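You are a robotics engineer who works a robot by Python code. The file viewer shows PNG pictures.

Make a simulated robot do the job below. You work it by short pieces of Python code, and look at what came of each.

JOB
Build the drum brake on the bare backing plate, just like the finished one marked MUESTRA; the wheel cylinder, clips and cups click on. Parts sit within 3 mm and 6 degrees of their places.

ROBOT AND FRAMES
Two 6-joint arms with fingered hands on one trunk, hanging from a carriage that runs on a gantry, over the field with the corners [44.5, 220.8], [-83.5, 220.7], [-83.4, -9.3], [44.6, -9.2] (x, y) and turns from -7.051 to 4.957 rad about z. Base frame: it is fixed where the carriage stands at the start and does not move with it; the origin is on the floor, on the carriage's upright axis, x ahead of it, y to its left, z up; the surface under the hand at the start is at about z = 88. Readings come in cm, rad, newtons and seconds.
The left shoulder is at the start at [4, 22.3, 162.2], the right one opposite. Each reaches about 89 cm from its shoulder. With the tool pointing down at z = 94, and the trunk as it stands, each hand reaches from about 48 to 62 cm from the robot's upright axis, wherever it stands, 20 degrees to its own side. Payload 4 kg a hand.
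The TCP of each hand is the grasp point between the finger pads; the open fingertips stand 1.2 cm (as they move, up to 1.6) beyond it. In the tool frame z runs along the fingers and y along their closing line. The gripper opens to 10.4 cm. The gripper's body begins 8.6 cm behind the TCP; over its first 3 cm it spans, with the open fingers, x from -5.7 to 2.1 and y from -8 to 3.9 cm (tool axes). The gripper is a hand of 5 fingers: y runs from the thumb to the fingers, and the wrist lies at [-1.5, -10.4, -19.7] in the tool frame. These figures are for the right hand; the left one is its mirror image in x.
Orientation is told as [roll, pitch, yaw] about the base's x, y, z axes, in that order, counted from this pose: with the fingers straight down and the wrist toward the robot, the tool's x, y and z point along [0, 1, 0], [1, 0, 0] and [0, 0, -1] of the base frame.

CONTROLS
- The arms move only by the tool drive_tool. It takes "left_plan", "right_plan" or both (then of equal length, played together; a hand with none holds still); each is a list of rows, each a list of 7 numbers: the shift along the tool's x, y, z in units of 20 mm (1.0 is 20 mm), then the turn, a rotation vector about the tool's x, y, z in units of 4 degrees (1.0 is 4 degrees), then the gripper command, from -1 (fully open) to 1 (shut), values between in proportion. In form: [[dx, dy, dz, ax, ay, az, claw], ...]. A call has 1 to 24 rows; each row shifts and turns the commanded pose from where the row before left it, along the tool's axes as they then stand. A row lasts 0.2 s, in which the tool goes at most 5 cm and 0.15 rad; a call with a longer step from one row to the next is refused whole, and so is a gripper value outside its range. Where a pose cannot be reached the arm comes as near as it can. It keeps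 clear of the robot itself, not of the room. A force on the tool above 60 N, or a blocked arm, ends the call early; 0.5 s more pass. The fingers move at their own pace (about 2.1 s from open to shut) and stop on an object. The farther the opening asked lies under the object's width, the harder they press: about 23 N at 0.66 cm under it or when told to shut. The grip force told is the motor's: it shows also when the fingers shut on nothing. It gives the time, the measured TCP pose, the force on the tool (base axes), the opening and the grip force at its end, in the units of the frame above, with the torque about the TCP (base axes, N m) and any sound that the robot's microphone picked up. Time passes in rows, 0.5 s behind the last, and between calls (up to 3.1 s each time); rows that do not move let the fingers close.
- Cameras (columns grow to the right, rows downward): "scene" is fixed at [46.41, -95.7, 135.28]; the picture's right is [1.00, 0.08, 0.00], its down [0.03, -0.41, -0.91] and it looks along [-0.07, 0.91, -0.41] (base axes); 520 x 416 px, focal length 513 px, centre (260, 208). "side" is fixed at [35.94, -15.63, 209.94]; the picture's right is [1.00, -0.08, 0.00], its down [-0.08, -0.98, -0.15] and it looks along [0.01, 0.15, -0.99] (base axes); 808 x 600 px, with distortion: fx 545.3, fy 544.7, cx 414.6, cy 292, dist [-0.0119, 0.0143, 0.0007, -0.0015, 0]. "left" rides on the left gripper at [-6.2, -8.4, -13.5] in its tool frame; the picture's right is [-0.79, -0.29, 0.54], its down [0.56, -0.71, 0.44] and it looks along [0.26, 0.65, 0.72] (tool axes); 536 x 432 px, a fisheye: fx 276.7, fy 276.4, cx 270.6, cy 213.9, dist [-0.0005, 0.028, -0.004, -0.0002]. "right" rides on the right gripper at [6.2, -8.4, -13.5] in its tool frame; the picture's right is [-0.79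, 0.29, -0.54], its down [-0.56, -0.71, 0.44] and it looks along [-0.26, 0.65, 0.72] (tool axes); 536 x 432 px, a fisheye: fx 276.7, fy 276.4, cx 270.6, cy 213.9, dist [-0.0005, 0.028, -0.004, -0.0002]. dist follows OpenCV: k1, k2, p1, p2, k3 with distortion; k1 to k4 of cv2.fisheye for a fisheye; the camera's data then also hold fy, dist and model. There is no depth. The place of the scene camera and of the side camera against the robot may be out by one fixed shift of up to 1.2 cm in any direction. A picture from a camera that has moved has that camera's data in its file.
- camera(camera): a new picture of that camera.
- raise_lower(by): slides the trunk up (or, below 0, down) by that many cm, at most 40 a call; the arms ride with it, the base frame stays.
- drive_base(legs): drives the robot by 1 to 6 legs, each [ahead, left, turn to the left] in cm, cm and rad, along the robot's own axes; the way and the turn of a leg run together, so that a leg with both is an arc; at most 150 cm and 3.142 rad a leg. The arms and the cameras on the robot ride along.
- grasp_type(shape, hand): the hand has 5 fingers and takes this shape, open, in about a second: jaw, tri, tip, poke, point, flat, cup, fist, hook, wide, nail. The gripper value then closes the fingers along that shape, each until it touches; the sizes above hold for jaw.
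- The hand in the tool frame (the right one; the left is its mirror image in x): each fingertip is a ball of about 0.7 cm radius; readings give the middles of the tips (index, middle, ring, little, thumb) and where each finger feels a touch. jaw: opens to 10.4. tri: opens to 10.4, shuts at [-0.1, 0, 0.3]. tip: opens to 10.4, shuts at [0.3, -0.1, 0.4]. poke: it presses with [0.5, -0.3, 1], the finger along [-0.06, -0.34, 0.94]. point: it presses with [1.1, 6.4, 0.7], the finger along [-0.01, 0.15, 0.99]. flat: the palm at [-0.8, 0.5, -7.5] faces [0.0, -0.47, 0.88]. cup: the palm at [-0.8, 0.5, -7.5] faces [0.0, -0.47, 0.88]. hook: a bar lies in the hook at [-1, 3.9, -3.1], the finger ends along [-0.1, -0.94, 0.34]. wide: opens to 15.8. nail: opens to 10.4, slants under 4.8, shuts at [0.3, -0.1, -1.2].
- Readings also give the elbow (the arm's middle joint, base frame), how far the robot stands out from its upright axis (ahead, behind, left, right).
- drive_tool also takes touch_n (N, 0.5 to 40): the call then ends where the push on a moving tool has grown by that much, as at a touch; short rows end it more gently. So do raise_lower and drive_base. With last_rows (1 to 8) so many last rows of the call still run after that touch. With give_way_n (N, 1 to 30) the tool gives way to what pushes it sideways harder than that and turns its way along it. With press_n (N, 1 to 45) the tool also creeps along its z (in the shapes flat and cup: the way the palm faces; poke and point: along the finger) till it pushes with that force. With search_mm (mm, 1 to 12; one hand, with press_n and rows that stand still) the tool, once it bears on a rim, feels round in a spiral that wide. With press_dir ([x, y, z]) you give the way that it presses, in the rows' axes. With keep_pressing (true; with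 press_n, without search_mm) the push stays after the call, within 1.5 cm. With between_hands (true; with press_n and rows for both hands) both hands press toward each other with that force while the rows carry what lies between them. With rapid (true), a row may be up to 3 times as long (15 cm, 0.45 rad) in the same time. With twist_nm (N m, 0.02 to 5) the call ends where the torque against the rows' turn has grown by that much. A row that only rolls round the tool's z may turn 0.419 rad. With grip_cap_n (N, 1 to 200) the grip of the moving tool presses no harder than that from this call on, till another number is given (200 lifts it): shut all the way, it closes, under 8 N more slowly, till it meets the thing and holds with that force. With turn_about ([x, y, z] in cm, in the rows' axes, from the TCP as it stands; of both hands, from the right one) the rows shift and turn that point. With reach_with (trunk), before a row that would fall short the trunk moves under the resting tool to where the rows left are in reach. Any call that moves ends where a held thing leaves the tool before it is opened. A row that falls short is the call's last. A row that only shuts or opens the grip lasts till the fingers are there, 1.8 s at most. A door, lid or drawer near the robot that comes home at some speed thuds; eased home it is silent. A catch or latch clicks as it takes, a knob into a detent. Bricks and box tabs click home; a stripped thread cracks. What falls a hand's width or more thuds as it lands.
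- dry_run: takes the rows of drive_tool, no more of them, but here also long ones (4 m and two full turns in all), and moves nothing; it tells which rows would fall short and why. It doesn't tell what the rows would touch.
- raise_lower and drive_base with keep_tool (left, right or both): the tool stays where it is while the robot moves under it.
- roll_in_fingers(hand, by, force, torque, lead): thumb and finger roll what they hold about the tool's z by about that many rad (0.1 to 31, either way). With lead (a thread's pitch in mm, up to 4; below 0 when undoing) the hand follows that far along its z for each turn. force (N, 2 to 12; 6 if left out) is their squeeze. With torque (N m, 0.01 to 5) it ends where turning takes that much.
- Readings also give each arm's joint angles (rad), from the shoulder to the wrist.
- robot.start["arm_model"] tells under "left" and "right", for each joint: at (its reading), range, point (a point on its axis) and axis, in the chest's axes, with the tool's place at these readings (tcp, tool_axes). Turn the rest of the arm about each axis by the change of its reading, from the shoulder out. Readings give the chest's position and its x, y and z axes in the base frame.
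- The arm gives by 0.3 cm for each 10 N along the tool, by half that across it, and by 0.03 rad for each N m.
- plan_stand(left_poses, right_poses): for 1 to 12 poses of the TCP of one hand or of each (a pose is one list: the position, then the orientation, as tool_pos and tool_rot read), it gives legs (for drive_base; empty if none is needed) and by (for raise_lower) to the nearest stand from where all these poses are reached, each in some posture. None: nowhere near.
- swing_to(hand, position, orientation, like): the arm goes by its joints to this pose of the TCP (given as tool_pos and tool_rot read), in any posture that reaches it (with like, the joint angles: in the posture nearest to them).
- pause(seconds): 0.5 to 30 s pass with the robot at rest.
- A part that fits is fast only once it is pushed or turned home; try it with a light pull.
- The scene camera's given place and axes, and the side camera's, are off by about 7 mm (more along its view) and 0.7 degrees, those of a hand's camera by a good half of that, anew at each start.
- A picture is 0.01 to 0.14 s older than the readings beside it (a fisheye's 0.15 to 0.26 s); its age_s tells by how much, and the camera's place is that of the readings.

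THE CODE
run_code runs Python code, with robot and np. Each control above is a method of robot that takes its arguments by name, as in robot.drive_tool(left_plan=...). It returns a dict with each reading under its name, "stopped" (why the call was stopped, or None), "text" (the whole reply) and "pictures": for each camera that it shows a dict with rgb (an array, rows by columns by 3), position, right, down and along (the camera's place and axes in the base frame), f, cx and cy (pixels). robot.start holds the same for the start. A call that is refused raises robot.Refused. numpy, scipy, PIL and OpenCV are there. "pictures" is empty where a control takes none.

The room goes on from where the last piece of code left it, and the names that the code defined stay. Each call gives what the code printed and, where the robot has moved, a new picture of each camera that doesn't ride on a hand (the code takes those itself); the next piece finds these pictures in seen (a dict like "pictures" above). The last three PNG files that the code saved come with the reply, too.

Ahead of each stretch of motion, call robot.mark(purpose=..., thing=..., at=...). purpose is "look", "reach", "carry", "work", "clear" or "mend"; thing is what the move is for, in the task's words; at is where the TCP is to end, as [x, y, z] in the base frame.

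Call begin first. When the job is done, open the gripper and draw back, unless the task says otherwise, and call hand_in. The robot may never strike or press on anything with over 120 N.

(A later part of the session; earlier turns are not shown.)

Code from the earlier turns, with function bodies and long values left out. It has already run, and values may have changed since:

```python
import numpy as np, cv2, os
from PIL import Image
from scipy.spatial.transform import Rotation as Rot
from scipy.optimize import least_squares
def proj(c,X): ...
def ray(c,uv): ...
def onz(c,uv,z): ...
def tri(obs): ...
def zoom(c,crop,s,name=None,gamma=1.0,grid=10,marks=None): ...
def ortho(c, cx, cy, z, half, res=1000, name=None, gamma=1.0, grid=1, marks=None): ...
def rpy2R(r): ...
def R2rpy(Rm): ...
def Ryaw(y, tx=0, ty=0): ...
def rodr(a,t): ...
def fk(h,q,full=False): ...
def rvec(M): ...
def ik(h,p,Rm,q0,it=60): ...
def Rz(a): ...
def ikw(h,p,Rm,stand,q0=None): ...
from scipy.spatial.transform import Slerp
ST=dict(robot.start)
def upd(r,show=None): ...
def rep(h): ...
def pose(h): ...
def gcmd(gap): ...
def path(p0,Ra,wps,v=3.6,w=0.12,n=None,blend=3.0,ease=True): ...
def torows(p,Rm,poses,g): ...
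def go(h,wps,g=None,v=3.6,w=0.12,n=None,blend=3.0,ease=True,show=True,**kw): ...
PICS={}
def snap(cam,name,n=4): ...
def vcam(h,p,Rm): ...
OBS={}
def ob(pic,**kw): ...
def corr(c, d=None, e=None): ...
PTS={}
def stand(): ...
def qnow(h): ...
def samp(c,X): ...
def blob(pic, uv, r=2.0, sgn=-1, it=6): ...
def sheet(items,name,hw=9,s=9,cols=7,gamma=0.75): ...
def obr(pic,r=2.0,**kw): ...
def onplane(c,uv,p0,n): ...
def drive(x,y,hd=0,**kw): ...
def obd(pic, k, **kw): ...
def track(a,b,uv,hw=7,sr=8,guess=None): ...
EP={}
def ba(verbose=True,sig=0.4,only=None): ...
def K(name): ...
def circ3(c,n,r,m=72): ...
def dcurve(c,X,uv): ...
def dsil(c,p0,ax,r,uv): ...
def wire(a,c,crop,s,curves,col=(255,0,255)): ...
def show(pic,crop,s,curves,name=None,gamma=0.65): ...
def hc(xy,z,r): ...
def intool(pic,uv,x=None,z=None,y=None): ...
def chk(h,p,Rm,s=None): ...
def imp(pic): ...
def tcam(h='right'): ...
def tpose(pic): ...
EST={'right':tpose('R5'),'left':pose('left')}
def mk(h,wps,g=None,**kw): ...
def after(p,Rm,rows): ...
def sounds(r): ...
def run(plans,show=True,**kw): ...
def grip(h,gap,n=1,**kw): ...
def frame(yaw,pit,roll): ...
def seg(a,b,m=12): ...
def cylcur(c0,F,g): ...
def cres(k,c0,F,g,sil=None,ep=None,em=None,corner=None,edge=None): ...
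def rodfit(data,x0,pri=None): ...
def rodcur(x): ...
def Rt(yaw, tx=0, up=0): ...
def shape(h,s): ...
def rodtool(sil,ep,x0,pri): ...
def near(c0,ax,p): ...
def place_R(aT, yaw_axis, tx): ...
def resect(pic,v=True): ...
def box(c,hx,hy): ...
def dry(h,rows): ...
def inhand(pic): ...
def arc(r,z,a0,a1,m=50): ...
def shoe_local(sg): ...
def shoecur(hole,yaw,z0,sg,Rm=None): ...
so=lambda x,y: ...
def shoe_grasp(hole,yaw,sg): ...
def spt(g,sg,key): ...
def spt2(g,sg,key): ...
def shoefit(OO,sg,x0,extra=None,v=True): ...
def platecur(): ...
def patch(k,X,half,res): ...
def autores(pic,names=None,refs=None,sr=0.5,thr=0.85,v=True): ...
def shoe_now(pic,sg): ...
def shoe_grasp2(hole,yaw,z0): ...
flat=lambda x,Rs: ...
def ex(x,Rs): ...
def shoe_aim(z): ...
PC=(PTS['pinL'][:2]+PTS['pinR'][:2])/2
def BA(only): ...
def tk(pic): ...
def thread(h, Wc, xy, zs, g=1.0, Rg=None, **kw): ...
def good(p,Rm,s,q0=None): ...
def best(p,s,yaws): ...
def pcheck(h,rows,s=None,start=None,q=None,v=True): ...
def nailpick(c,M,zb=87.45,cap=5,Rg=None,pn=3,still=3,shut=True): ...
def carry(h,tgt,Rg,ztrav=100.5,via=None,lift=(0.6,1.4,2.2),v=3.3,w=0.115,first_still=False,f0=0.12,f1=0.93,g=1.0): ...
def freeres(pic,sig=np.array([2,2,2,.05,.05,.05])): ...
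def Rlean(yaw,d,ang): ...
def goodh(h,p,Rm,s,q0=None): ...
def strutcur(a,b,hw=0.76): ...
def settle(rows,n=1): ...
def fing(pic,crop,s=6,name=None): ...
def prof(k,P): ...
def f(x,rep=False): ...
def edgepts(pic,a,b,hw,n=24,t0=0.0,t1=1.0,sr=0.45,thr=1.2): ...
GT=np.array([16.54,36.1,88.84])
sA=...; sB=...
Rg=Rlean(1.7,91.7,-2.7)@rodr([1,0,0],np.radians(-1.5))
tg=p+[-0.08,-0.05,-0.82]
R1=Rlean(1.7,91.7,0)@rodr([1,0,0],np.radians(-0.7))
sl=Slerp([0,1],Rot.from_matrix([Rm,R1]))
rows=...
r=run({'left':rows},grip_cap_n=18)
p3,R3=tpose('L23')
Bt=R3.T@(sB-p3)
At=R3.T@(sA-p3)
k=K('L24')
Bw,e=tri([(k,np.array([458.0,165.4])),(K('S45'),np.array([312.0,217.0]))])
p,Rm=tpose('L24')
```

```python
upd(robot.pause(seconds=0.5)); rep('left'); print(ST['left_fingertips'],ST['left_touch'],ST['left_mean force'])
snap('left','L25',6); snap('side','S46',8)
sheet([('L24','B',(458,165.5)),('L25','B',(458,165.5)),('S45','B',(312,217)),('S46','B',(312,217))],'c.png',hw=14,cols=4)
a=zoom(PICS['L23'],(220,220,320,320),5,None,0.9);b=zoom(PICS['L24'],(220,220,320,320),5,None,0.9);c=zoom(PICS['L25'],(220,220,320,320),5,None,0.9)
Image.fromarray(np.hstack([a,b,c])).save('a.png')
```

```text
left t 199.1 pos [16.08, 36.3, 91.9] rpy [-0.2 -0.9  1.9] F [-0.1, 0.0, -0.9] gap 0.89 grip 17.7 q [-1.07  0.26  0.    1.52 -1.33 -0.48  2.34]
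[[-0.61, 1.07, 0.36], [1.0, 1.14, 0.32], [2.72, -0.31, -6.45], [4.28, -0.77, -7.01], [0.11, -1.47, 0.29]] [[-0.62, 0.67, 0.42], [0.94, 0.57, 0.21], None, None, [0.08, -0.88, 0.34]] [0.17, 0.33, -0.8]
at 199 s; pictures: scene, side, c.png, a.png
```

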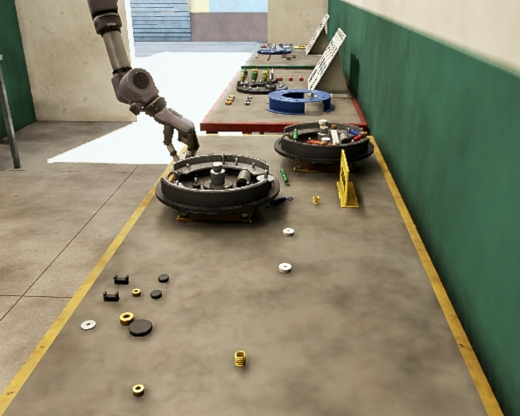

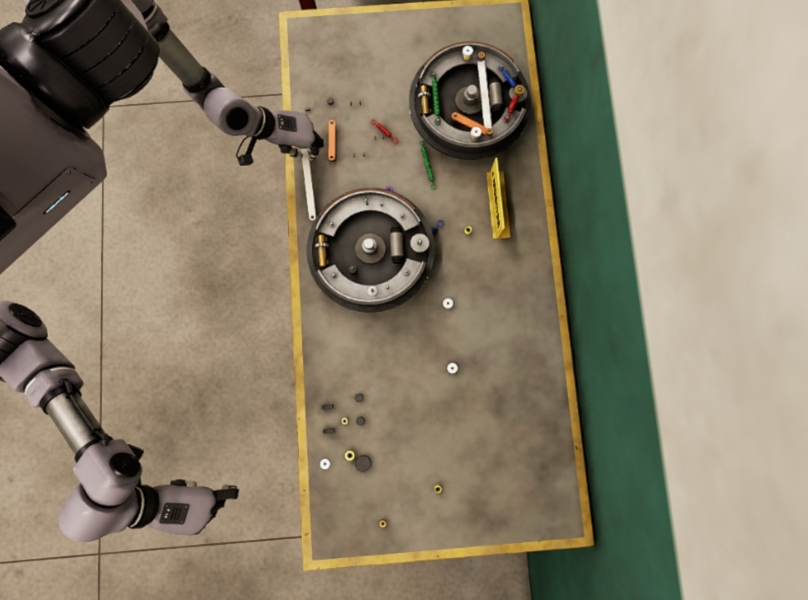

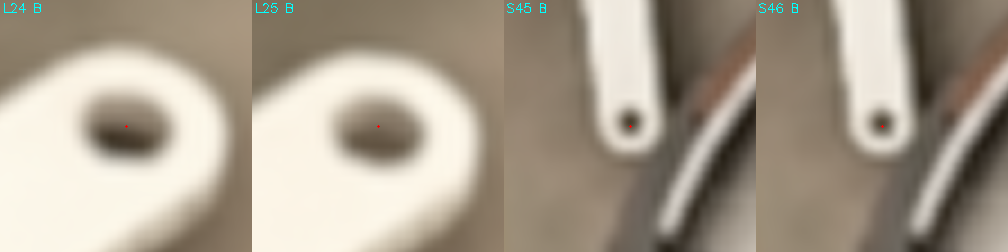

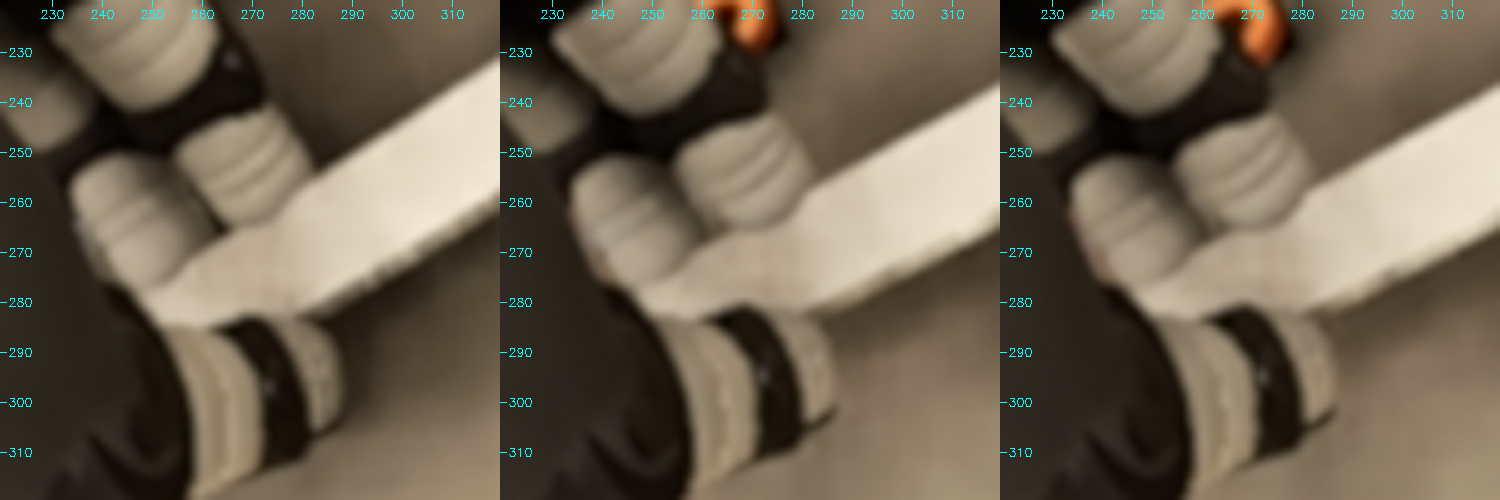

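```python
s=stand(); q0=qnow('left')
for P in([16,36.3,94],[16,36.3,97],[16,35,97],[16,34,99],[18,33,100],[21,33,101],[24,30,101],[28,24,101],[32.8,18,101],[32.8,18,97]):
    print(P,[ (np.round(ikw('left',P,Rlean(y,90,l),s,q0)[0][[0,1,4]],2).tolist(),bool(ikw('left',P,Rlean(y,90,l),s,q0)[1])) for y,l in((2,0),(2,9.5),(-8,9.5),(12,9.5))])
```

```text
[16, 36.3, 94] [([-1.12, 0.27, -0.5], True), ([-1.15, 0.39, -0.4], False), ([-1.15, 0.47, -0.38], False), ([-1.14, 0.3, -0.45], True)]
[16, 36.3, 97] [([-1.15, 0.28, -0.54], False), ([-1.15, 0.42, -0.44], False), ([-1.15, 0.51, -0.42], False), ([-1.15, 0.33, -0.5], False)]
[16, 35, 97] [([-1.15, 0.25, -0.54], False), ([-1.15, 0.38, -0.44], False), ([-1.15, 0.48, -0.4], False), ([-1.15, 0.29, -0.5], False)]
[16, 34, 99] [([-1.15, 0.23, -0.58], False), ([-1.15, 0.37, -0.46], False), ([-1.15, 0.48, -0.43], False), ([-1.15, 0.27, -0.54], False)]
[18, 33, 100] [([-1.15, 0.25, -0.63], False), ([-1.15, 0.39, -0.49], False), ([-1.15, 0.51, -0.44], False), ([-1.15, 0.3, -0.58], False)]
[21, 33, 101] [([-1.15, 0.35, -0.69], False), ([-1.15, 0.49, -0.53], False), ([-1.15, 0.61, -0.47], False), ([-1.15, 0.4, -0.64], False)]
[24, 30, 101] [([-1.07, 0.34, -0.76], True), ([-1.14, 0.46, -0.58], True), ([-1.15, 0.56, -0.46], False), ([-1.1, 0.39, -0.71], True)]
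[28, 24, 101] [([-0.85, 0.26, -0.9], True), ([-0.93, 0.36, -0.71], True), ([-0.97, 0.43, -0.57], True), ([-0.88, 0.3, -0.86], True)]
[32.8, 18, 101] [([-0.6, 0.2, -1.03], True), ([-0.69, 0.3, -0.86], True), ([-0.73, 0.36, -0.72], True), ([-0.64, 0.24, -0.99], True)]
[32.8, 18, 97] [([-0.57, 0.18, -0.92], True), ([-0.64, 0.25, -0.75], True), ([-0.67, 0.3, -0.61], True), ([-0.6, 0.21, -0.88], True)]
at 199 s; pictures: none, as the robot has not moved
```

```python
k=K('L25'); p,Rm=tpose('L24')
Bt=Rm.T@(np.array([16.57,22.03,89.27])-p); Gt=np.array([0.0,-0.16,0.15]); ut=(Gt-Bt)/np.linalg.norm(Gt-Bt); At=Bt+18.33*ut; print(Bt,At,ut)
def Ralign(ut,wdir,yref=np.array([0,1.,0]),roll=0):
    # tool orientation that lays the tool-frame axis ut along the level direction wdir, with the tool's y level
    a=ut/np.linalg.norm(ut); b=yref-a*(a@yref); b/=np.linalg.norm(b); T=np.stack([a,b,np.cross(a,b)],1)
    w=np.array(wdir,float); w/=np.linalg.norm(w); v=np.cross(w,[0,0,1.]); v/=np.linalg.norm(v); Wm=np.stack([w,v,np.cross(w,v)],1)
    return rodr(w,np.radians(roll))@Wm@T.T
pA=PTS['rd_strut']; pB=PTS['dk_strut']; wd=np.r_[(pA-pB)[:2],0]
Rg=Ralign(ut,wd); print(np.degrees(R2rpy(Rg)))
tgt=np.r_[pA[:2],97.9]-Rg@At; print(tgt)
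s2=(s[0],s[1],s[2]+6,s[3]); p1=p+[0,0,6]
ps=path(p1,Rm,[([18.3,35,100.6],Rg),([25,28,101.3],Rg),(np.r_[tgt[:2],100.8],Rg),(tgt,Rg)],v=2.2,w=0.06,blend=2.5)
rows=settle(torows(p1,Rm,ps,1.0),1)
for q,Q in ps[:6]: print(q.round(1),(q+Q@Bt).round(1),np.linalg.norm((q+Q@Bt)[:2]-PC).round(1))
if pcheck('left',rows,s2,(p1,Rm)):
    robot.mark(purpose='carry',thing='white strut',at=tgt.round(2).tolist())
    upd(robot.raise_lower(by=6)); rep('left'); EST['left']=(p1,Rm)
    if dry('left',rows):
        run({'left':rows}); print(ST['left_fingertips'],ST['left_touch'])
        snap('left','L26',8); snap('side','S47',8); snap('scene','C45',8); k=K('L26')
        Image.fromarray(PICS['L26']['rgb']).resize((1072,864),Image.BICUBIC).save('a.png')
        nm=['spindle','anchor','pinR','post','rd_top','dk_top','dk_strut','dk_low','cupA','cupB','lugiR','rd_low']
        sheet([('L26',n,proj(k,PTS[n])[0]) for n in nm],'b.png',hw=10,cols=6)
```

```text
[-14.29256104   0.05839336   2.58692164] [ 3.77462387 -0.21767705 -0.49358393] [ 0.98566202 -0.01506112 -0.16805813]
[-9.67604199  0.         -0.84152335]
[32.91337471 17.97993623 98.04786608]
[16.4 36.1 98.3] [16.8 21.7 96.1] 15.6
[17.1 35.7 99.1] [17.3 21.3 97.7] 15.0
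[ 17.9  35.2 100. ] [17.9 20.7 99.3] 14.1
[ 19.1  34.2 100.6] [ 18.9  19.6 100.4] 12.7
[ 20.5  32.6 100.8] [ 20.4  18.1 100.7] 10.7
[ 22.   31.1 101. ] [ 21.9  16.6 100.8] 8.6
ik ok True n 17 min margin 0.03  min q2 0.22  min|q5| 0.38  min elbow 1.53  max step 0.18
at 199 s; pictures: none, as the robot has not moved
```

```python
ps=path(p1,Rm,[([18.9,34.6,100.1],Rg),([25,28,101.0],Rg),(np.r_[tgt[:2],100.6],Rg),(tgt,Rg)],v=2.2,w=0.06,blend=2.5)
rows=settle(torows(p1,Rm,ps,1.0),1)
for q,Q in ps[:4]: print(q.round(1),(q+Q@Bt).round(1),np.linalg.norm((q+Q@Bt)[:2]-PC).round(1))
pcheck('left',rows,s2,(p1,Rm))
robot.mark(purpose='carry',thing='white strut',at=tgt.round(2).tolist())
upd(robot.raise_lower(by=6)); rep('left'); EST['left']=(p1,Rm)
if dry('left',rows):
    run({'left':rows}); print(ST['left_fingertips'],ST['left_touch'])
    snap('left','L26',8); snap('side','S47',8); snap('scene','C45',8); k=K('L26')
    Image.fromarray(PICS['L26']['rgb']).resize((1072,864),Image.BICUBIC).save('a.png')
    nm=['spindle','anchor','pinR','post','rd_top','dk_top','dk_strut','dk_low','cupA','cupB','lugiR','rd_low']
    sheet([('L26',n,proj(k,PTS[n])[0]) for n in nm],'b.png',hw=10,cols=6)
```

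```text
[16.5 36.  98.2] [16.9 21.7 96. ] 15.5
[17.3 35.5 98.9] [17.6 21.1 97.4] 14.7
[18.3 34.9 99.5] [18.3 20.4 98.9] 13.7
[ 19.5  33.9 100.1] [19.3 19.4 99.9] 12.2
ik ok True n 17 min margin 0.05  min q2 0.22  min|q5| 0.37  min elbow 1.53  max step 0.18
left t 200.4 pos [15.89, 36.4, 97.76] rpy [-0.1 -0.9  1.9] F [0.0, 0.5, -0.4] gap 0.89 grip 17.8 q [-1.07  0.26  0.    1.52 -1.33 -0.48  2.35]
  > left joints allow a turn about the tool's z of: [0.524, -2.269]
left t 204.1 pos [32.89, 18.13, 97.91] rpy [-9.6  0.3 -0.7] F [0.2, 0.1, -1.5] gap 0.88 grip 18.3 q [-0.57  0.23  0.    1.59 -0.49 -0.57  1.41]
   read - aim [-0.02  0.15 -0.14  0.05  0.29  0.1 ] T [0.04, 0.02, 0.02]
[[-0.61, 1.07, 0.36], [0.97, 0.97, 0.3], [2.72, -0.31, -6.45], [4.28, -0.77, -7.01], [0.06, -1.45, 0.33]] [[-0.71, 0.61, 0.36], [1.01, 0.63, 0.36], None, None, [-0.01, -0.83, 0.23]]
at 204 s; pictures: scene, side, a.png, b.png
```

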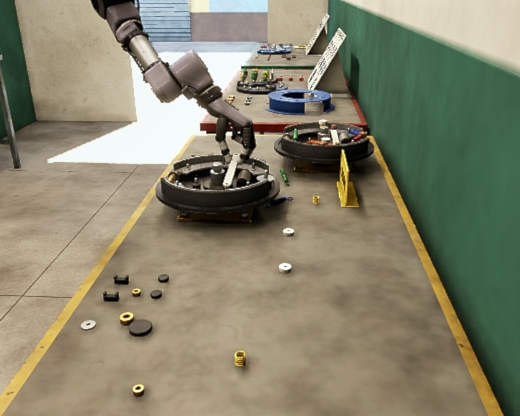

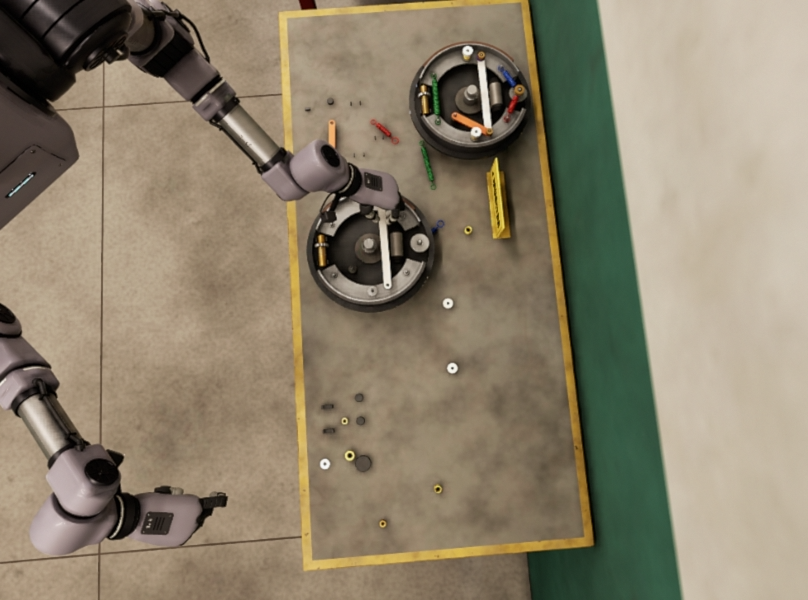

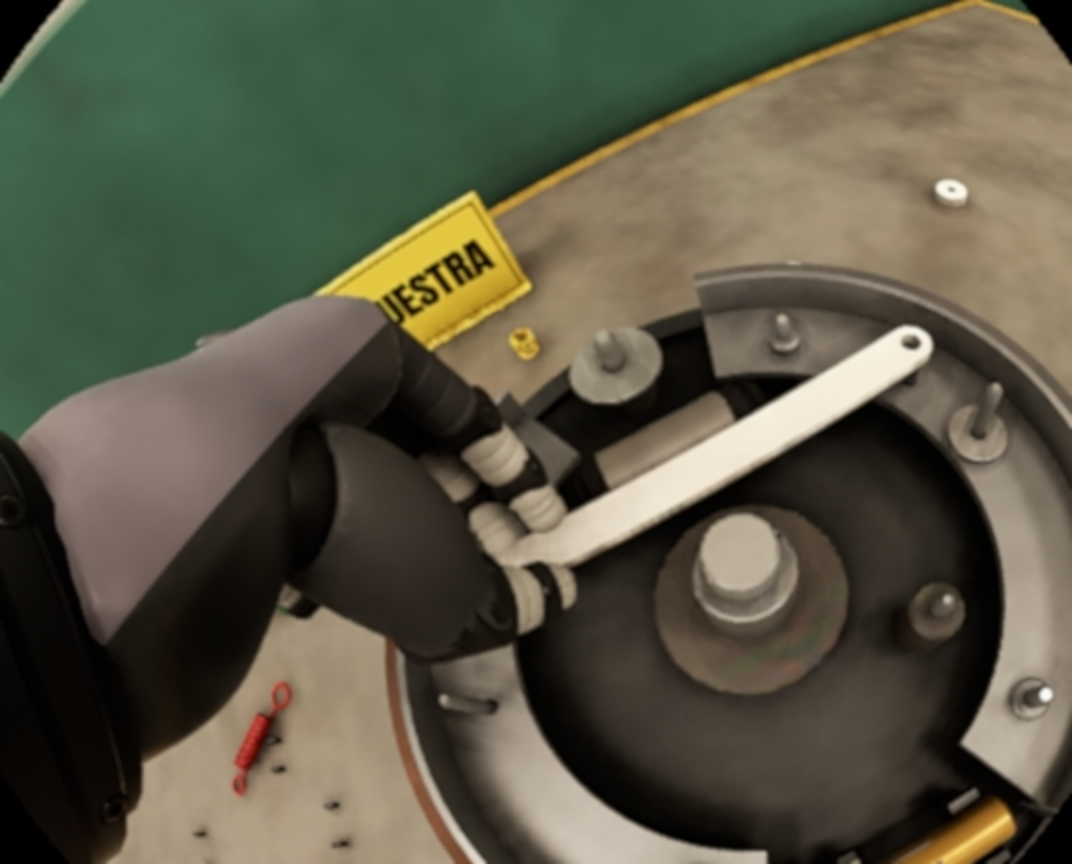

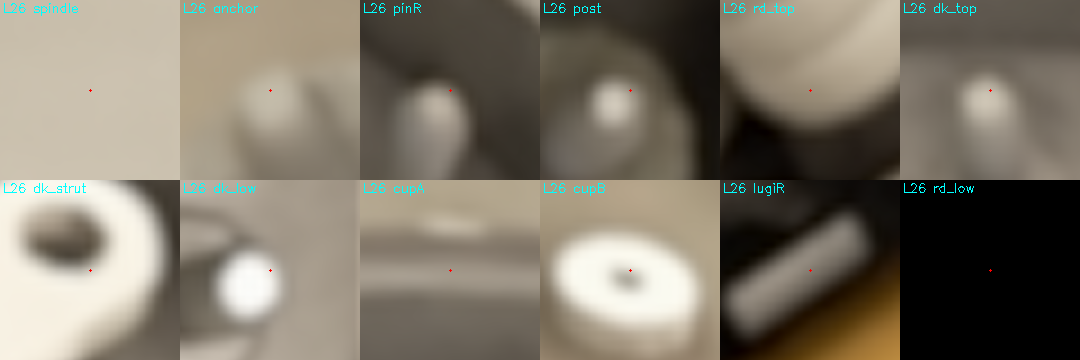

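```python
k=K('L26')
obd('L26',k,anchor=(1,8),pinR=(-14,7),post=(-19,13),dk_top=(-6,8),dk_low=(-21,15),cupB=(-3,7),lugiR=(-11,5))
uvB=proj(k,PTS['dk_strut'])[0]+np.array([-26,-32])/9
sheet([('L26',n,proj(k,PTS[n])[0]) for n in('pinL','redBig','redSm')]+[('S47',n,proj(K('S47'),PTS[n])[0]) for n in('dk_strut','pinR','dk_top','post','anchor')]+[('C45',n,proj(K('C45'),PTS[n])[0]) for n in('dk_strut','pinR')],'b.png',hw=10,cols=5)
resect('L26'); k=K('L26'); p,Rm=tpose('L26'); print(p,np.degrees(R2rpy(Rm)),uvB)
for z in(96.9,97.1,97.3,97.5,97.7): X=onz(k,uvB,z); print(X.round(2),np.linalg.norm(X-(p+Rm@Gt)).round(2),proj(K('S47'),X).round(1),proj(K('C45'),X).round(1))
print(np.linalg.norm(Bt-Gt),p+Rm@Gt)
show('C45',(205,145,265,200),14,strutcur(p+Rm@At,p+Rm@Bt,0.8),'a.png',gamma=0.9)
```

```text
L26 [ 0.05 -0.06 -0.07] [-0.01 -0.01 -0.07] {'anchor': 0.7, 'pinR': 0.7, 'post': 0.6, 'cupB': 0.0, 'lugiR': 0.7, 'dk_low': 0.8, 'dk_top': 0.2}
[32.89611382 18.1186521  98.05026955] [-9.56377668  0.30900045 -0.93454187] [455.06279819 170.79866687]
[33.06  3.42 96.9 ] 14.71 [[388.3 286.1]] [[227.3 185.4]]
[32.95  3.56 97.1 ] 14.56 [[387.7 285.4]] [[226.8 184.3]]
[32.84  3.69 97.3 ] 14.42 [[387.1 284.6]] [[226.4 183.1]]
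[32.73  3.83 97.5 ] 14.27 [[386.5 283.9]] [[225.9 182. ]]
[32.62  3.96 97.7 ] 14.13 [[385.9 283.1]] [[225.4 180.8]]
14.500468396136863 [32.73493334 18.0963562  97.90321939]
at 204 s; pictures: b.png, a.png
```

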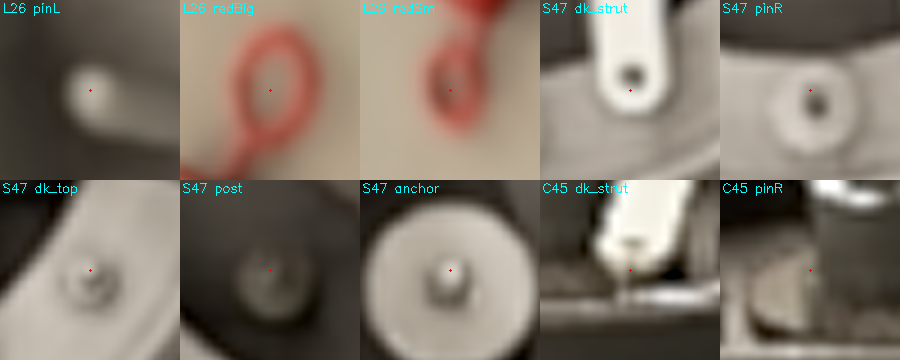

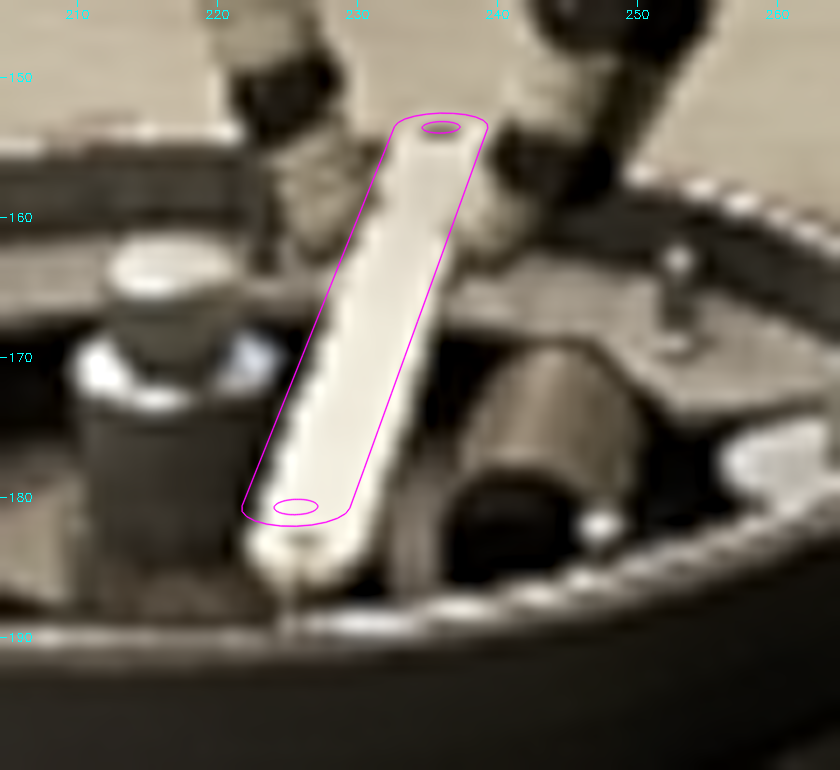

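```python
k=K('L26'); obd('L26',k,pinL=(0,5),redBig=(5,-2),redSm=(4,-5)); resect('L26'); k=K('L26'); p,Rm=tpose('L26')
uvS=proj(K('S47'),PTS['dk_strut'])[0]+np.array([2,-15])/9
Bw,e=tri([(k,uvB),(K('S47'),uvS),(K('C45'),np.array([225.9,183.0]))]); print(Bw,e)
def strutfit(pic,Bw,Gw,t1=0.88):
    k=K(pic); Ed=edgepts(pic,Bw,Gw,0.8,30,0.05,t1); u=(Gw-Bw)/np.linalg.norm(Gw-Bw); nn=np.cross([0,0,1.],u); nn/=np.linalg.norm(nn); w=np.cross(u,nn)
    D=np.array([np.r_[sg,onplane(k,uv,Bw,w).ravel()] for sg,uv in Ed]); o=[]
    for sg in(1,-1):
        d=D[D[:,0]==sg]; s=least_squares(lambda x:(np.polyval(x,d[:,2]-10)-d[:,1])/0.03,[0,32.7],loss='soft_l1'); o.append(np.polyval(s.x,np.array([Bw[1],18,21.8])-10)); print(sg,len(d),o[-1].round(2))
    print('centre',np.mean(o,0).round(2),'width',(o[1]-o[0]).round(2))
Gw=p+Rm@Gt; print(Gw); strutfit('L26',Bw,Gw)
Ed=edgepts('S47',Bw,Gw,0.8,30,0.05,0.95,thr=0.6); u=(Gw-Bw)/np.linalg.norm(Gw-Bw); nn=np.cross([0,0,1.],u); w=np.cross(u,nn)
D=np.array([np.r_[sg,onplane(K('S47'),uv,Bw,w).ravel()] for sg,uv in Ed])
for sg in(1,-1): d=D[D[:,0]==sg]; print('side',sg,len(d),np.polyval(np.polyfit(d[:,2],d[:,1],1),[Bw[1],18,21.8]).round(2))
print(onz(K('C45'),(235.9,153.8),97.95),PTS['rd_strut'],PTS['dk_strut'])
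```

```text
L26 [ 0.06 -0.08 -0.08] [-0.05 -0.05 -0.05] {'anchor': 0.6, 'pinL': 0.6, 'pinR': 0.7, 'post': 0.5, 'redBig': 0.3, 'redSm': 0.5, 'cupB': 0.2, 'lugiR': 0.7, 'dk_low': 0.7, 'dk_top': 0.2}
[32.80580523  3.72018083 97.3301849 ] [array([0.2, 0.2]), array([-0.2,  0.1]), array([ 0.3, -0.1])]
[32.7330731  18.09606726 97.91972693]
1 30 [31.89 31.74 31.7 ]
-1 30 [33.61 33.43 33.38]
centre [32.75 32.59 32.54] width [1.72 1.69 1.68]
side 1 30 [32.03 31.97 31.95]
side -1 30 [33.72 33.57 33.53]
[32.76021597 21.61398803 97.95      ] [32.75158814 21.7866086  96.77860974] [32.75844035  3.48185561 96.71945943]
at 204 s; pictures: none, as the robot has not moved
```

```python
EST['left']=tpose('L26'); p,Rm=EST['left']
Rg=rodr([0,0,1],np.radians(-0.15))@Rm
poses=[(p+[0,y,z],Rg) for y,z in((-0.15,0),(-0.24,-0.05),(-0.24,-0.2),(-0.24,-0.4),(-0.24,-0.6),(-0.24,-0.75))]
robot.mark(purpose='carry',thing='white strut',at=(p+[0,-0.24,-2.1]).round(2).tolist())
r=run({'left':settle(torows(p,Rm,poses,1.0),1)},touch_n=2.5)
snap('left','L27',8); snap('side','S48',8); snap('scene','C46',8); print(autores('L27')[0])
a=zoom(PICS['L27'],(420,145,500,225),8,None,0.9); b=zoom(PICS['C46'],(205,140,265,200),11,None,0.9)[:640]
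Image.fromarray(np.hstack([a,b])).save('a.png')
```

```text
> left joints allow a turn about the tool's z of: [0.524, -2.269]
left t 205.8 pos [32.88, 17.83, 97.26] rpy [-9.6  0.2 -0.7] F [-0.2, 0.9, -0.5] gap 0.82 grip 17.6 q [-0.55  0.22  0.    1.55 -0.51 -0.55  1.42]
   read - aim [-0.01 -0.05 -0.06 -0.13 -0.15  0.32] T [0.03, 0.02, 0.01]
L27 [ 0.05  0.04 -0.04] [ 0.03 -0.09  0.14] {'spindle': 0.5, 'anchor': 1.2, 'pinL': 0.9, 'pinR': 1.0, 'post': 0.7, 'redBig': 0.3, 'redSm': 0.5, 'lugiR': 0.7, 'dk_top': 0.3}
[32.92034735 17.80560351 97.16105105]
at 206 s; pictures: scene, side, a.png
```

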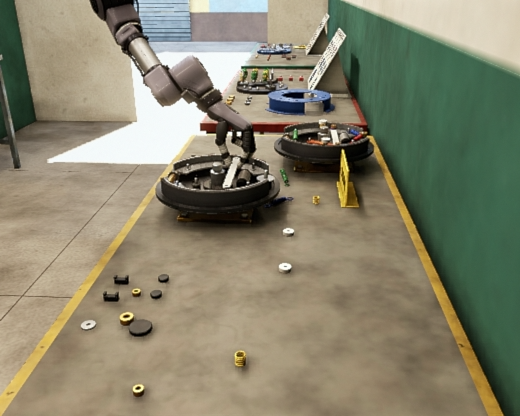

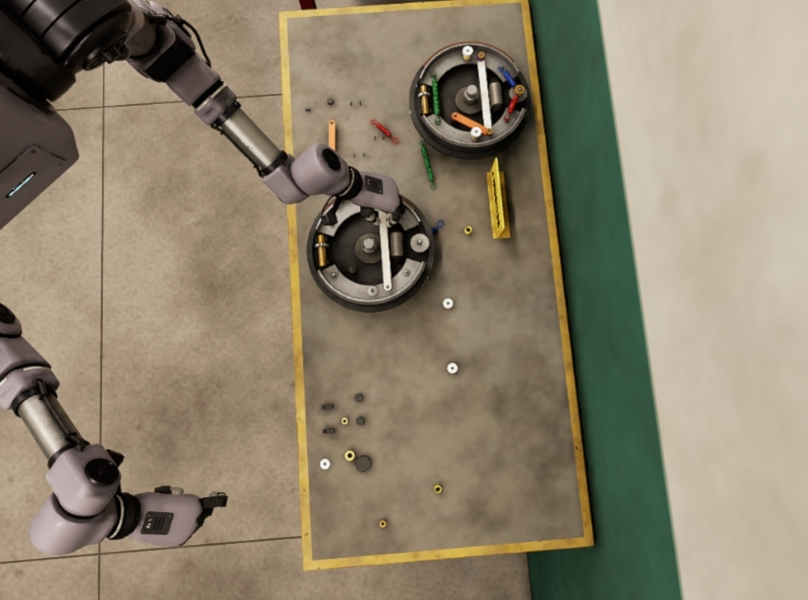

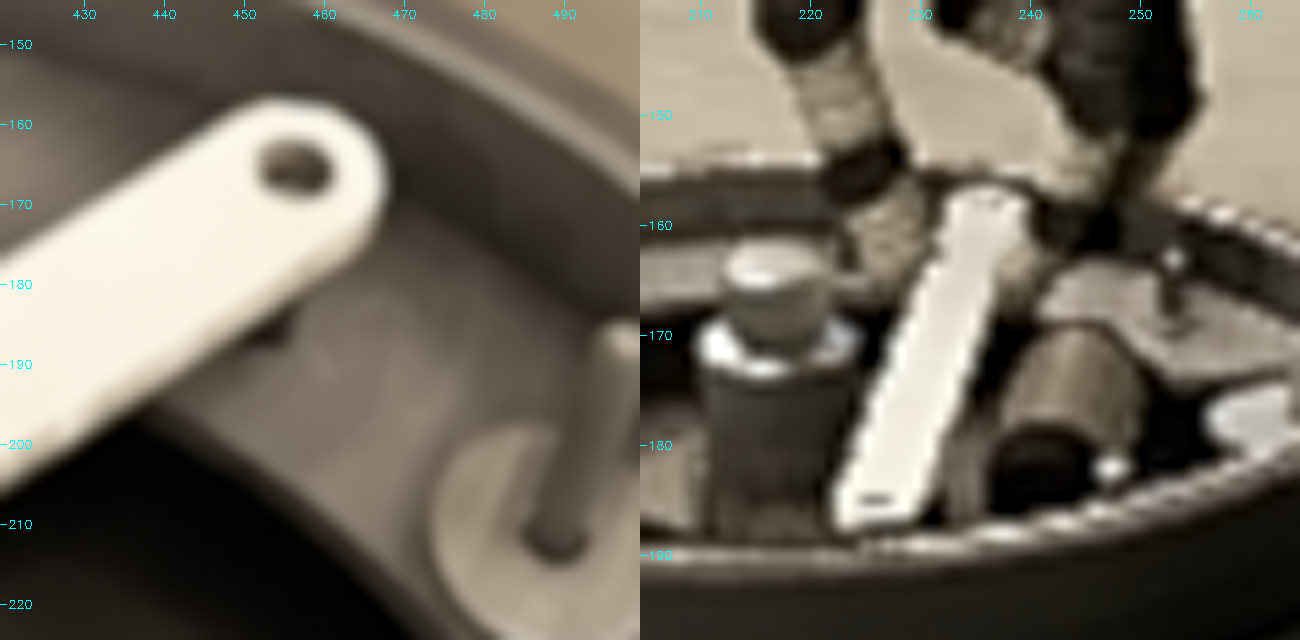

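```python
for n in OBS: OBS[n].pop('L27',None)
EP.pop('L27',None); k=K('L27')
nm=['anchor','pinL','pinR','post','dk_top','dk_low','cupB','lugiR','redBig','redSm']
sheet([('L27',n,proj(k,PTS[n])[0]) for n in nm]+[('L27','B',(456.4,165.5)),('S48','dk_strut',proj(K('S48'),PTS['dk_strut'])[0])],'b.png',hw=10,cols=6)
# the pin as seen bare in earlier pictures
items=[(n,'dk_strut',proj(K(n),PTS['dk_strut'])[0]) for n in('S38','S39','S41','S44','S45','L10','R39','R40','R41','R35','R36','C40')]
sheet(items,'a.png',hw=10,cols=6)
```

```text
at 206 s; pictures: b.png, a.png
```

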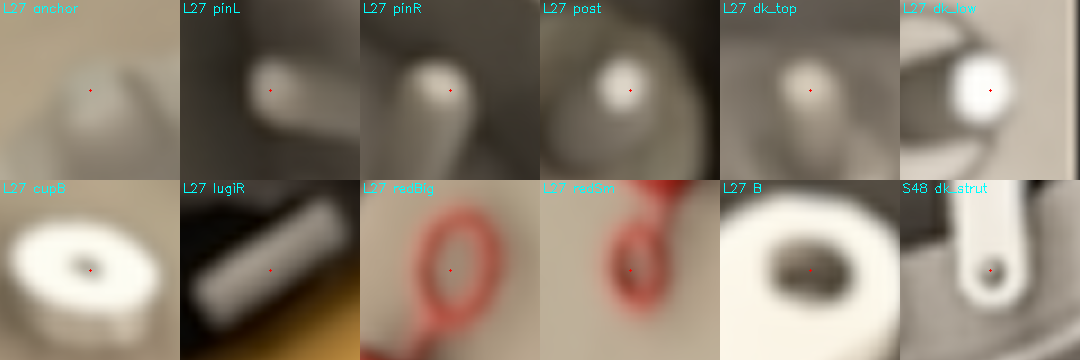

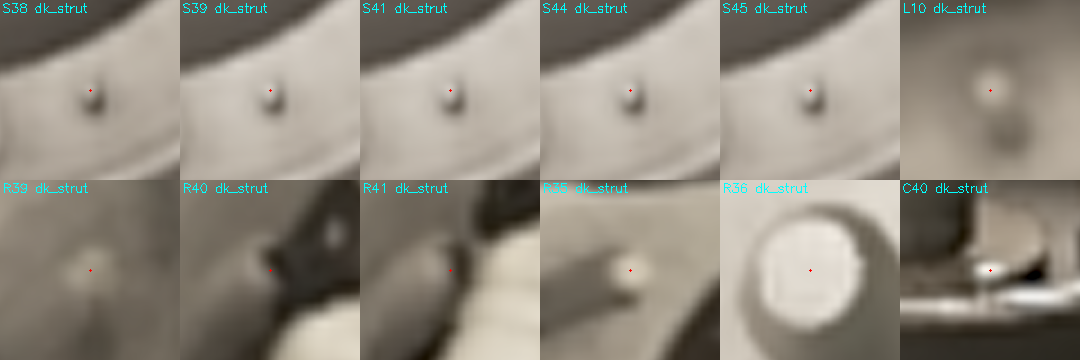

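```python
k=K('L27')
obd('L27',k,anchor=(6,-4),pinL=(3,-7),pinR=(-13,-9),post=(-8,-6),dk_top=(-2,-8),dk_low=(-9,-1),cupB=(-4,-3),lugiR=(-1,-5),redBig=(9,-2),redSm=(8,-5))
resect('L27'); k=K('L27'); print(tpose('L27')[0])
uvS=proj(K('S48'),PTS['dk_strut'])[0]+np.array([2.5,2.5])/9
Bw,e=tri([(k,np.array([456.4,165.6])),(K('S48'),uvS),(K('C46'),np.array([225.9,184.9]))]); print(Bw,e,PTS['dk_strut'])
for z in(97.0,97.1): print(onz(k,(456.4,165.6),z))
a=show('L27',(430,145,480,200),14,[hc(PTS['dk_strut'],96.72,.17),hc(PTS['dk_strut'],95.2,.29),hc(PTS['dk_strut'],97.08,.35)],None,0.9)
b=show('S48',(378,276,396,296),38,[hc(PTS['dk_strut'],97.08,.35),hc(PTS['dk_strut'],97.08,.8)],None,1.0)
Image.fromarray(np.hstack([a[:760],b])).save('a.png')
print(onz(K('C46'),(235.9,157.5),97.1))
zoom(PICS['C46'],(225,148,248,168),35,'b.png',1.0,marks=proj(K('C46'),[np.r_[PTS['rd_strut'][:2],97.1]]))
```

```text
L27 [ 0.04  0.   -0.07] [-0.05 -0.11  0.07] {'anchor': 0.8, 'pinL': 0.1, 'pinR': 0.9, 'post': 0.3, 'redBig': 0.4, 'redSm': 0.2, 'cupB': 0.4, 'lugiR': 0.5, 'dk_low': 0.8, 'dk_top': 0.6}
[32.91165844 17.80375299 97.19640657]
[32.81434455  3.37768682 97.03137016] [array([0.4, 0.2]), array([-0., -0.]), array([ 0.2, -0. ])] [32.75844035  3.48185561 96.71945943]
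[32.86058434  3.36878538 97.        ]
[32.80434194  3.43895659 97.1       ]
[32.76418081 21.39216911 97.1       ]
at 206 s; pictures: a.png, b.png
```

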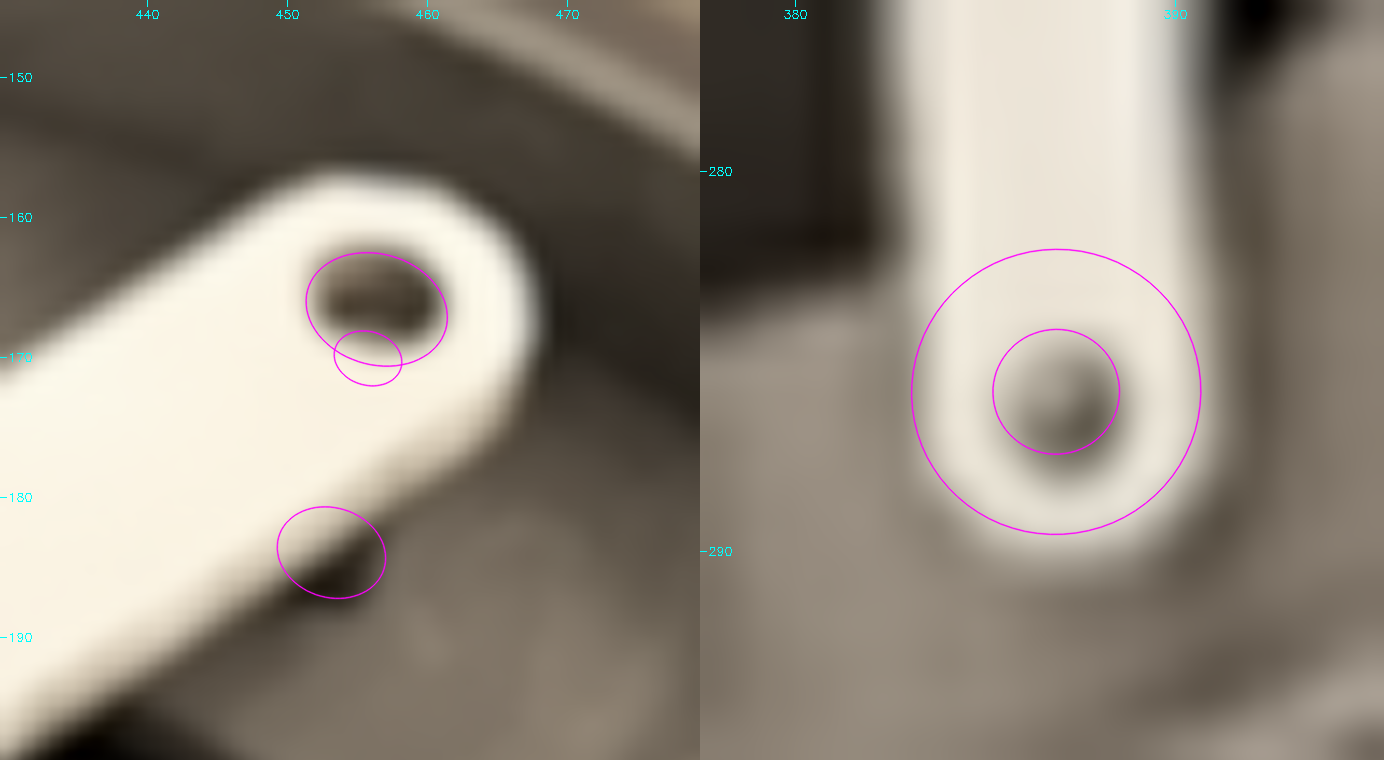

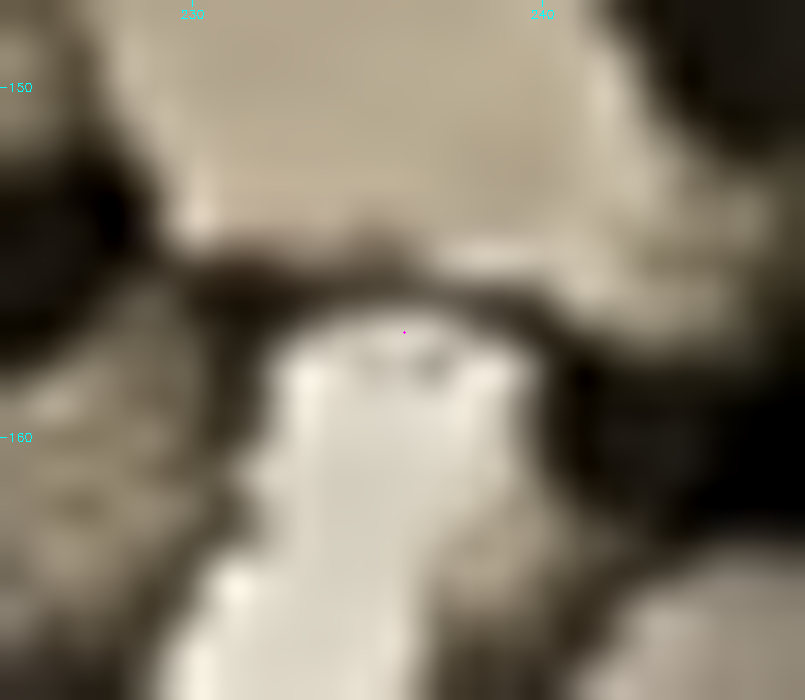

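```python
p,Rm=EST['left']
Rg=rodr([0,0,1],np.radians(-0.25))@Rm
poses=[(p+[0,y,z],Rg) for y,z in((0.1,0),(0.12,-0.1),(0.1,-0.25),(0.09,-0.4))]
r=run({'left':settle(torows(p,Rm,poses,1.0),1)},touch_n=2.5)
snap('left','L28',8); snap('side','S49',8); snap('scene','C47',8); print(autores('L28',refs=['L27'])[0])
a=zoom(PICS['L28'],(420,145,500,225),8,None,0.9); b=zoom(PICS['C47'],(205,140,265,200),11,None,0.9)[:640]
Image.fromarray(np.hstack([a,b])).save('a.png')
```

```text
> left joints allow a turn about the tool's z of: [0.349, -2.269]
left t 207.1 pos [32.92, 17.85, 96.82] rpy [-9.7  0.3 -1.3] F [0.6, 0.1, -1.7] gap 0.82 grip 18.4 q [-0.55  0.22  0.    1.53 -0.51 -0.53  1.42]
   read - aim [ 0.03 -0.12 -0.1  -0.24  0.02 -0.  ] T [0.02, 0.03, -0.02]
L28 [ 0.07 -0.05 -0.02] [ 0.03 -0.05  0.  ] {'anchor': 0.8, 'pinL': 0.3, 'pinR': 0.8, 'post': 0.7, 'redBig': 0.5, 'redSm': 0.1, 'lugiR': 0.5, 'dk_top': 0.4}
[32.8697325  17.87202901 96.81018353]
at 207 s; pictures: scene, side, a.png
```

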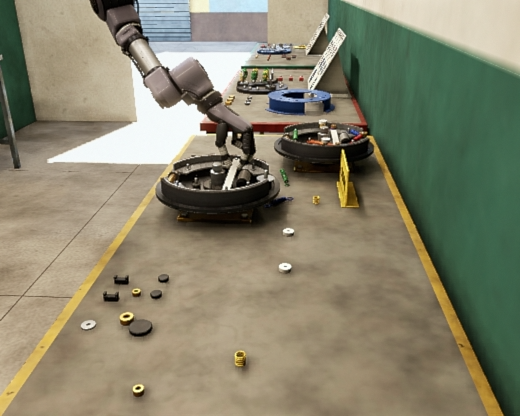

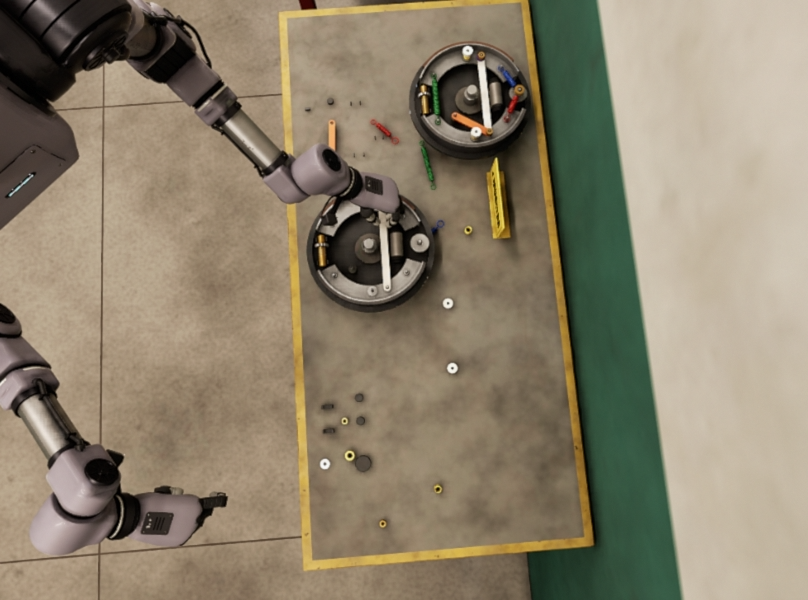

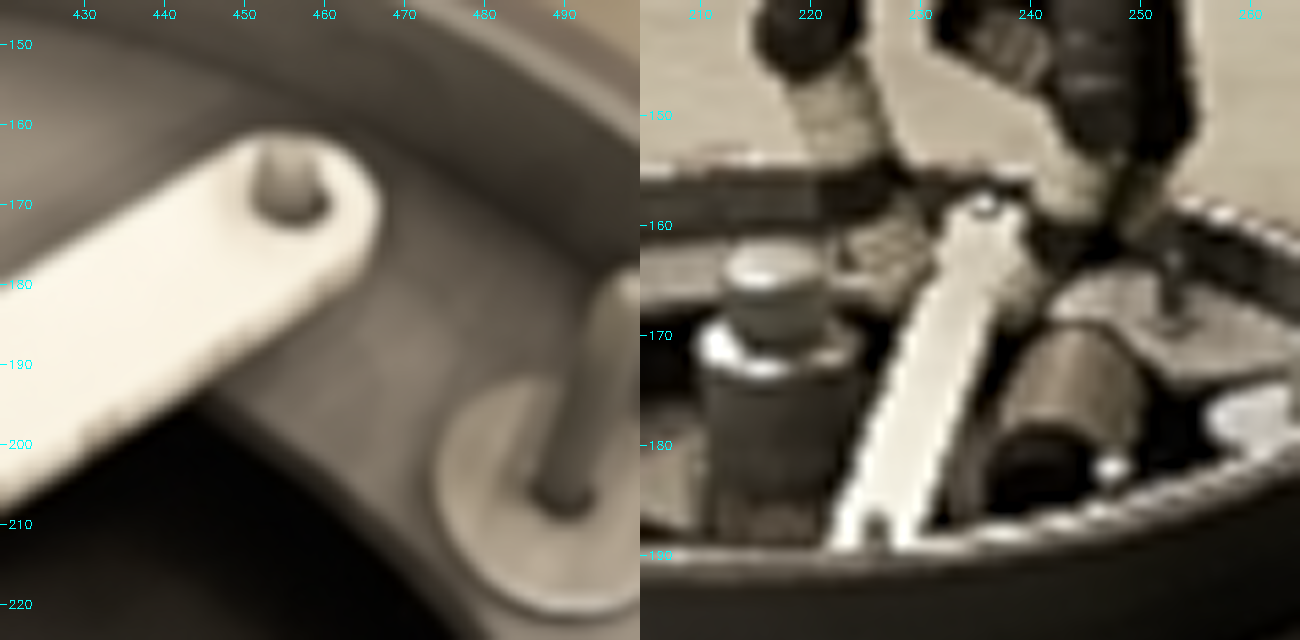

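```python
p,Rm=EST['left']
r=run({'left':torows(p,Rm,[(p+[0,0,z],Rm) for z in(-0.25,-0.5,-0.65,-0.72)],1.0)},touch_n=2.5)
robot.mark(purpose='clear',thing='white strut',at=[33.5,22,101.8])
grip('left',2.4)
snap('left','L29',6); snap('scene','C48',8)
a=zoom(PICS['L29'],(420,130,500,210),8,None,0.9); b=zoom(PICS['C48'],(205,140,265,200),11,None,0.9)[:640]
Image.fromarray(np.hstack([a,b])).save('a.png')
```

```text
> left joints allow a turn about the tool's z of: [0.349, -2.269]
left t 208.4 pos [32.88, 17.87, 96.13] rpy [-9.6  0.2 -1.3] F [-0.6, 1.6, -0.1] gap 0.81 grip 18.0 q [-0.54  0.21  0.    1.5  -0.53 -0.51  1.44]
   read - aim [-0.01 -0.1  -0.07 -0.13 -0.1  -0.01] T [0.03, -0.04, 0.07]
  > right_mean force: [-0.07, -0.19, 0.03]
  > left joints allow a turn about the tool's z of: [0.349, -2.269]
  > heard: pop
left t 209.9 pos [32.59, 18.0, 96.19] rpy [-9.7  0.3 -1.2] F [-7.5, 1.3, 3.3] gap 2.34 grip 0.0 q [-0.54  0.21  0.    1.5  -0.53 -0.51  1.44]
   read - aim [-0.3   0.03 -0.01 -0.24  0.02  0.11] T [0.0, 0.01, -0.02]
at 210 s; pictures: scene, side, a.png
```

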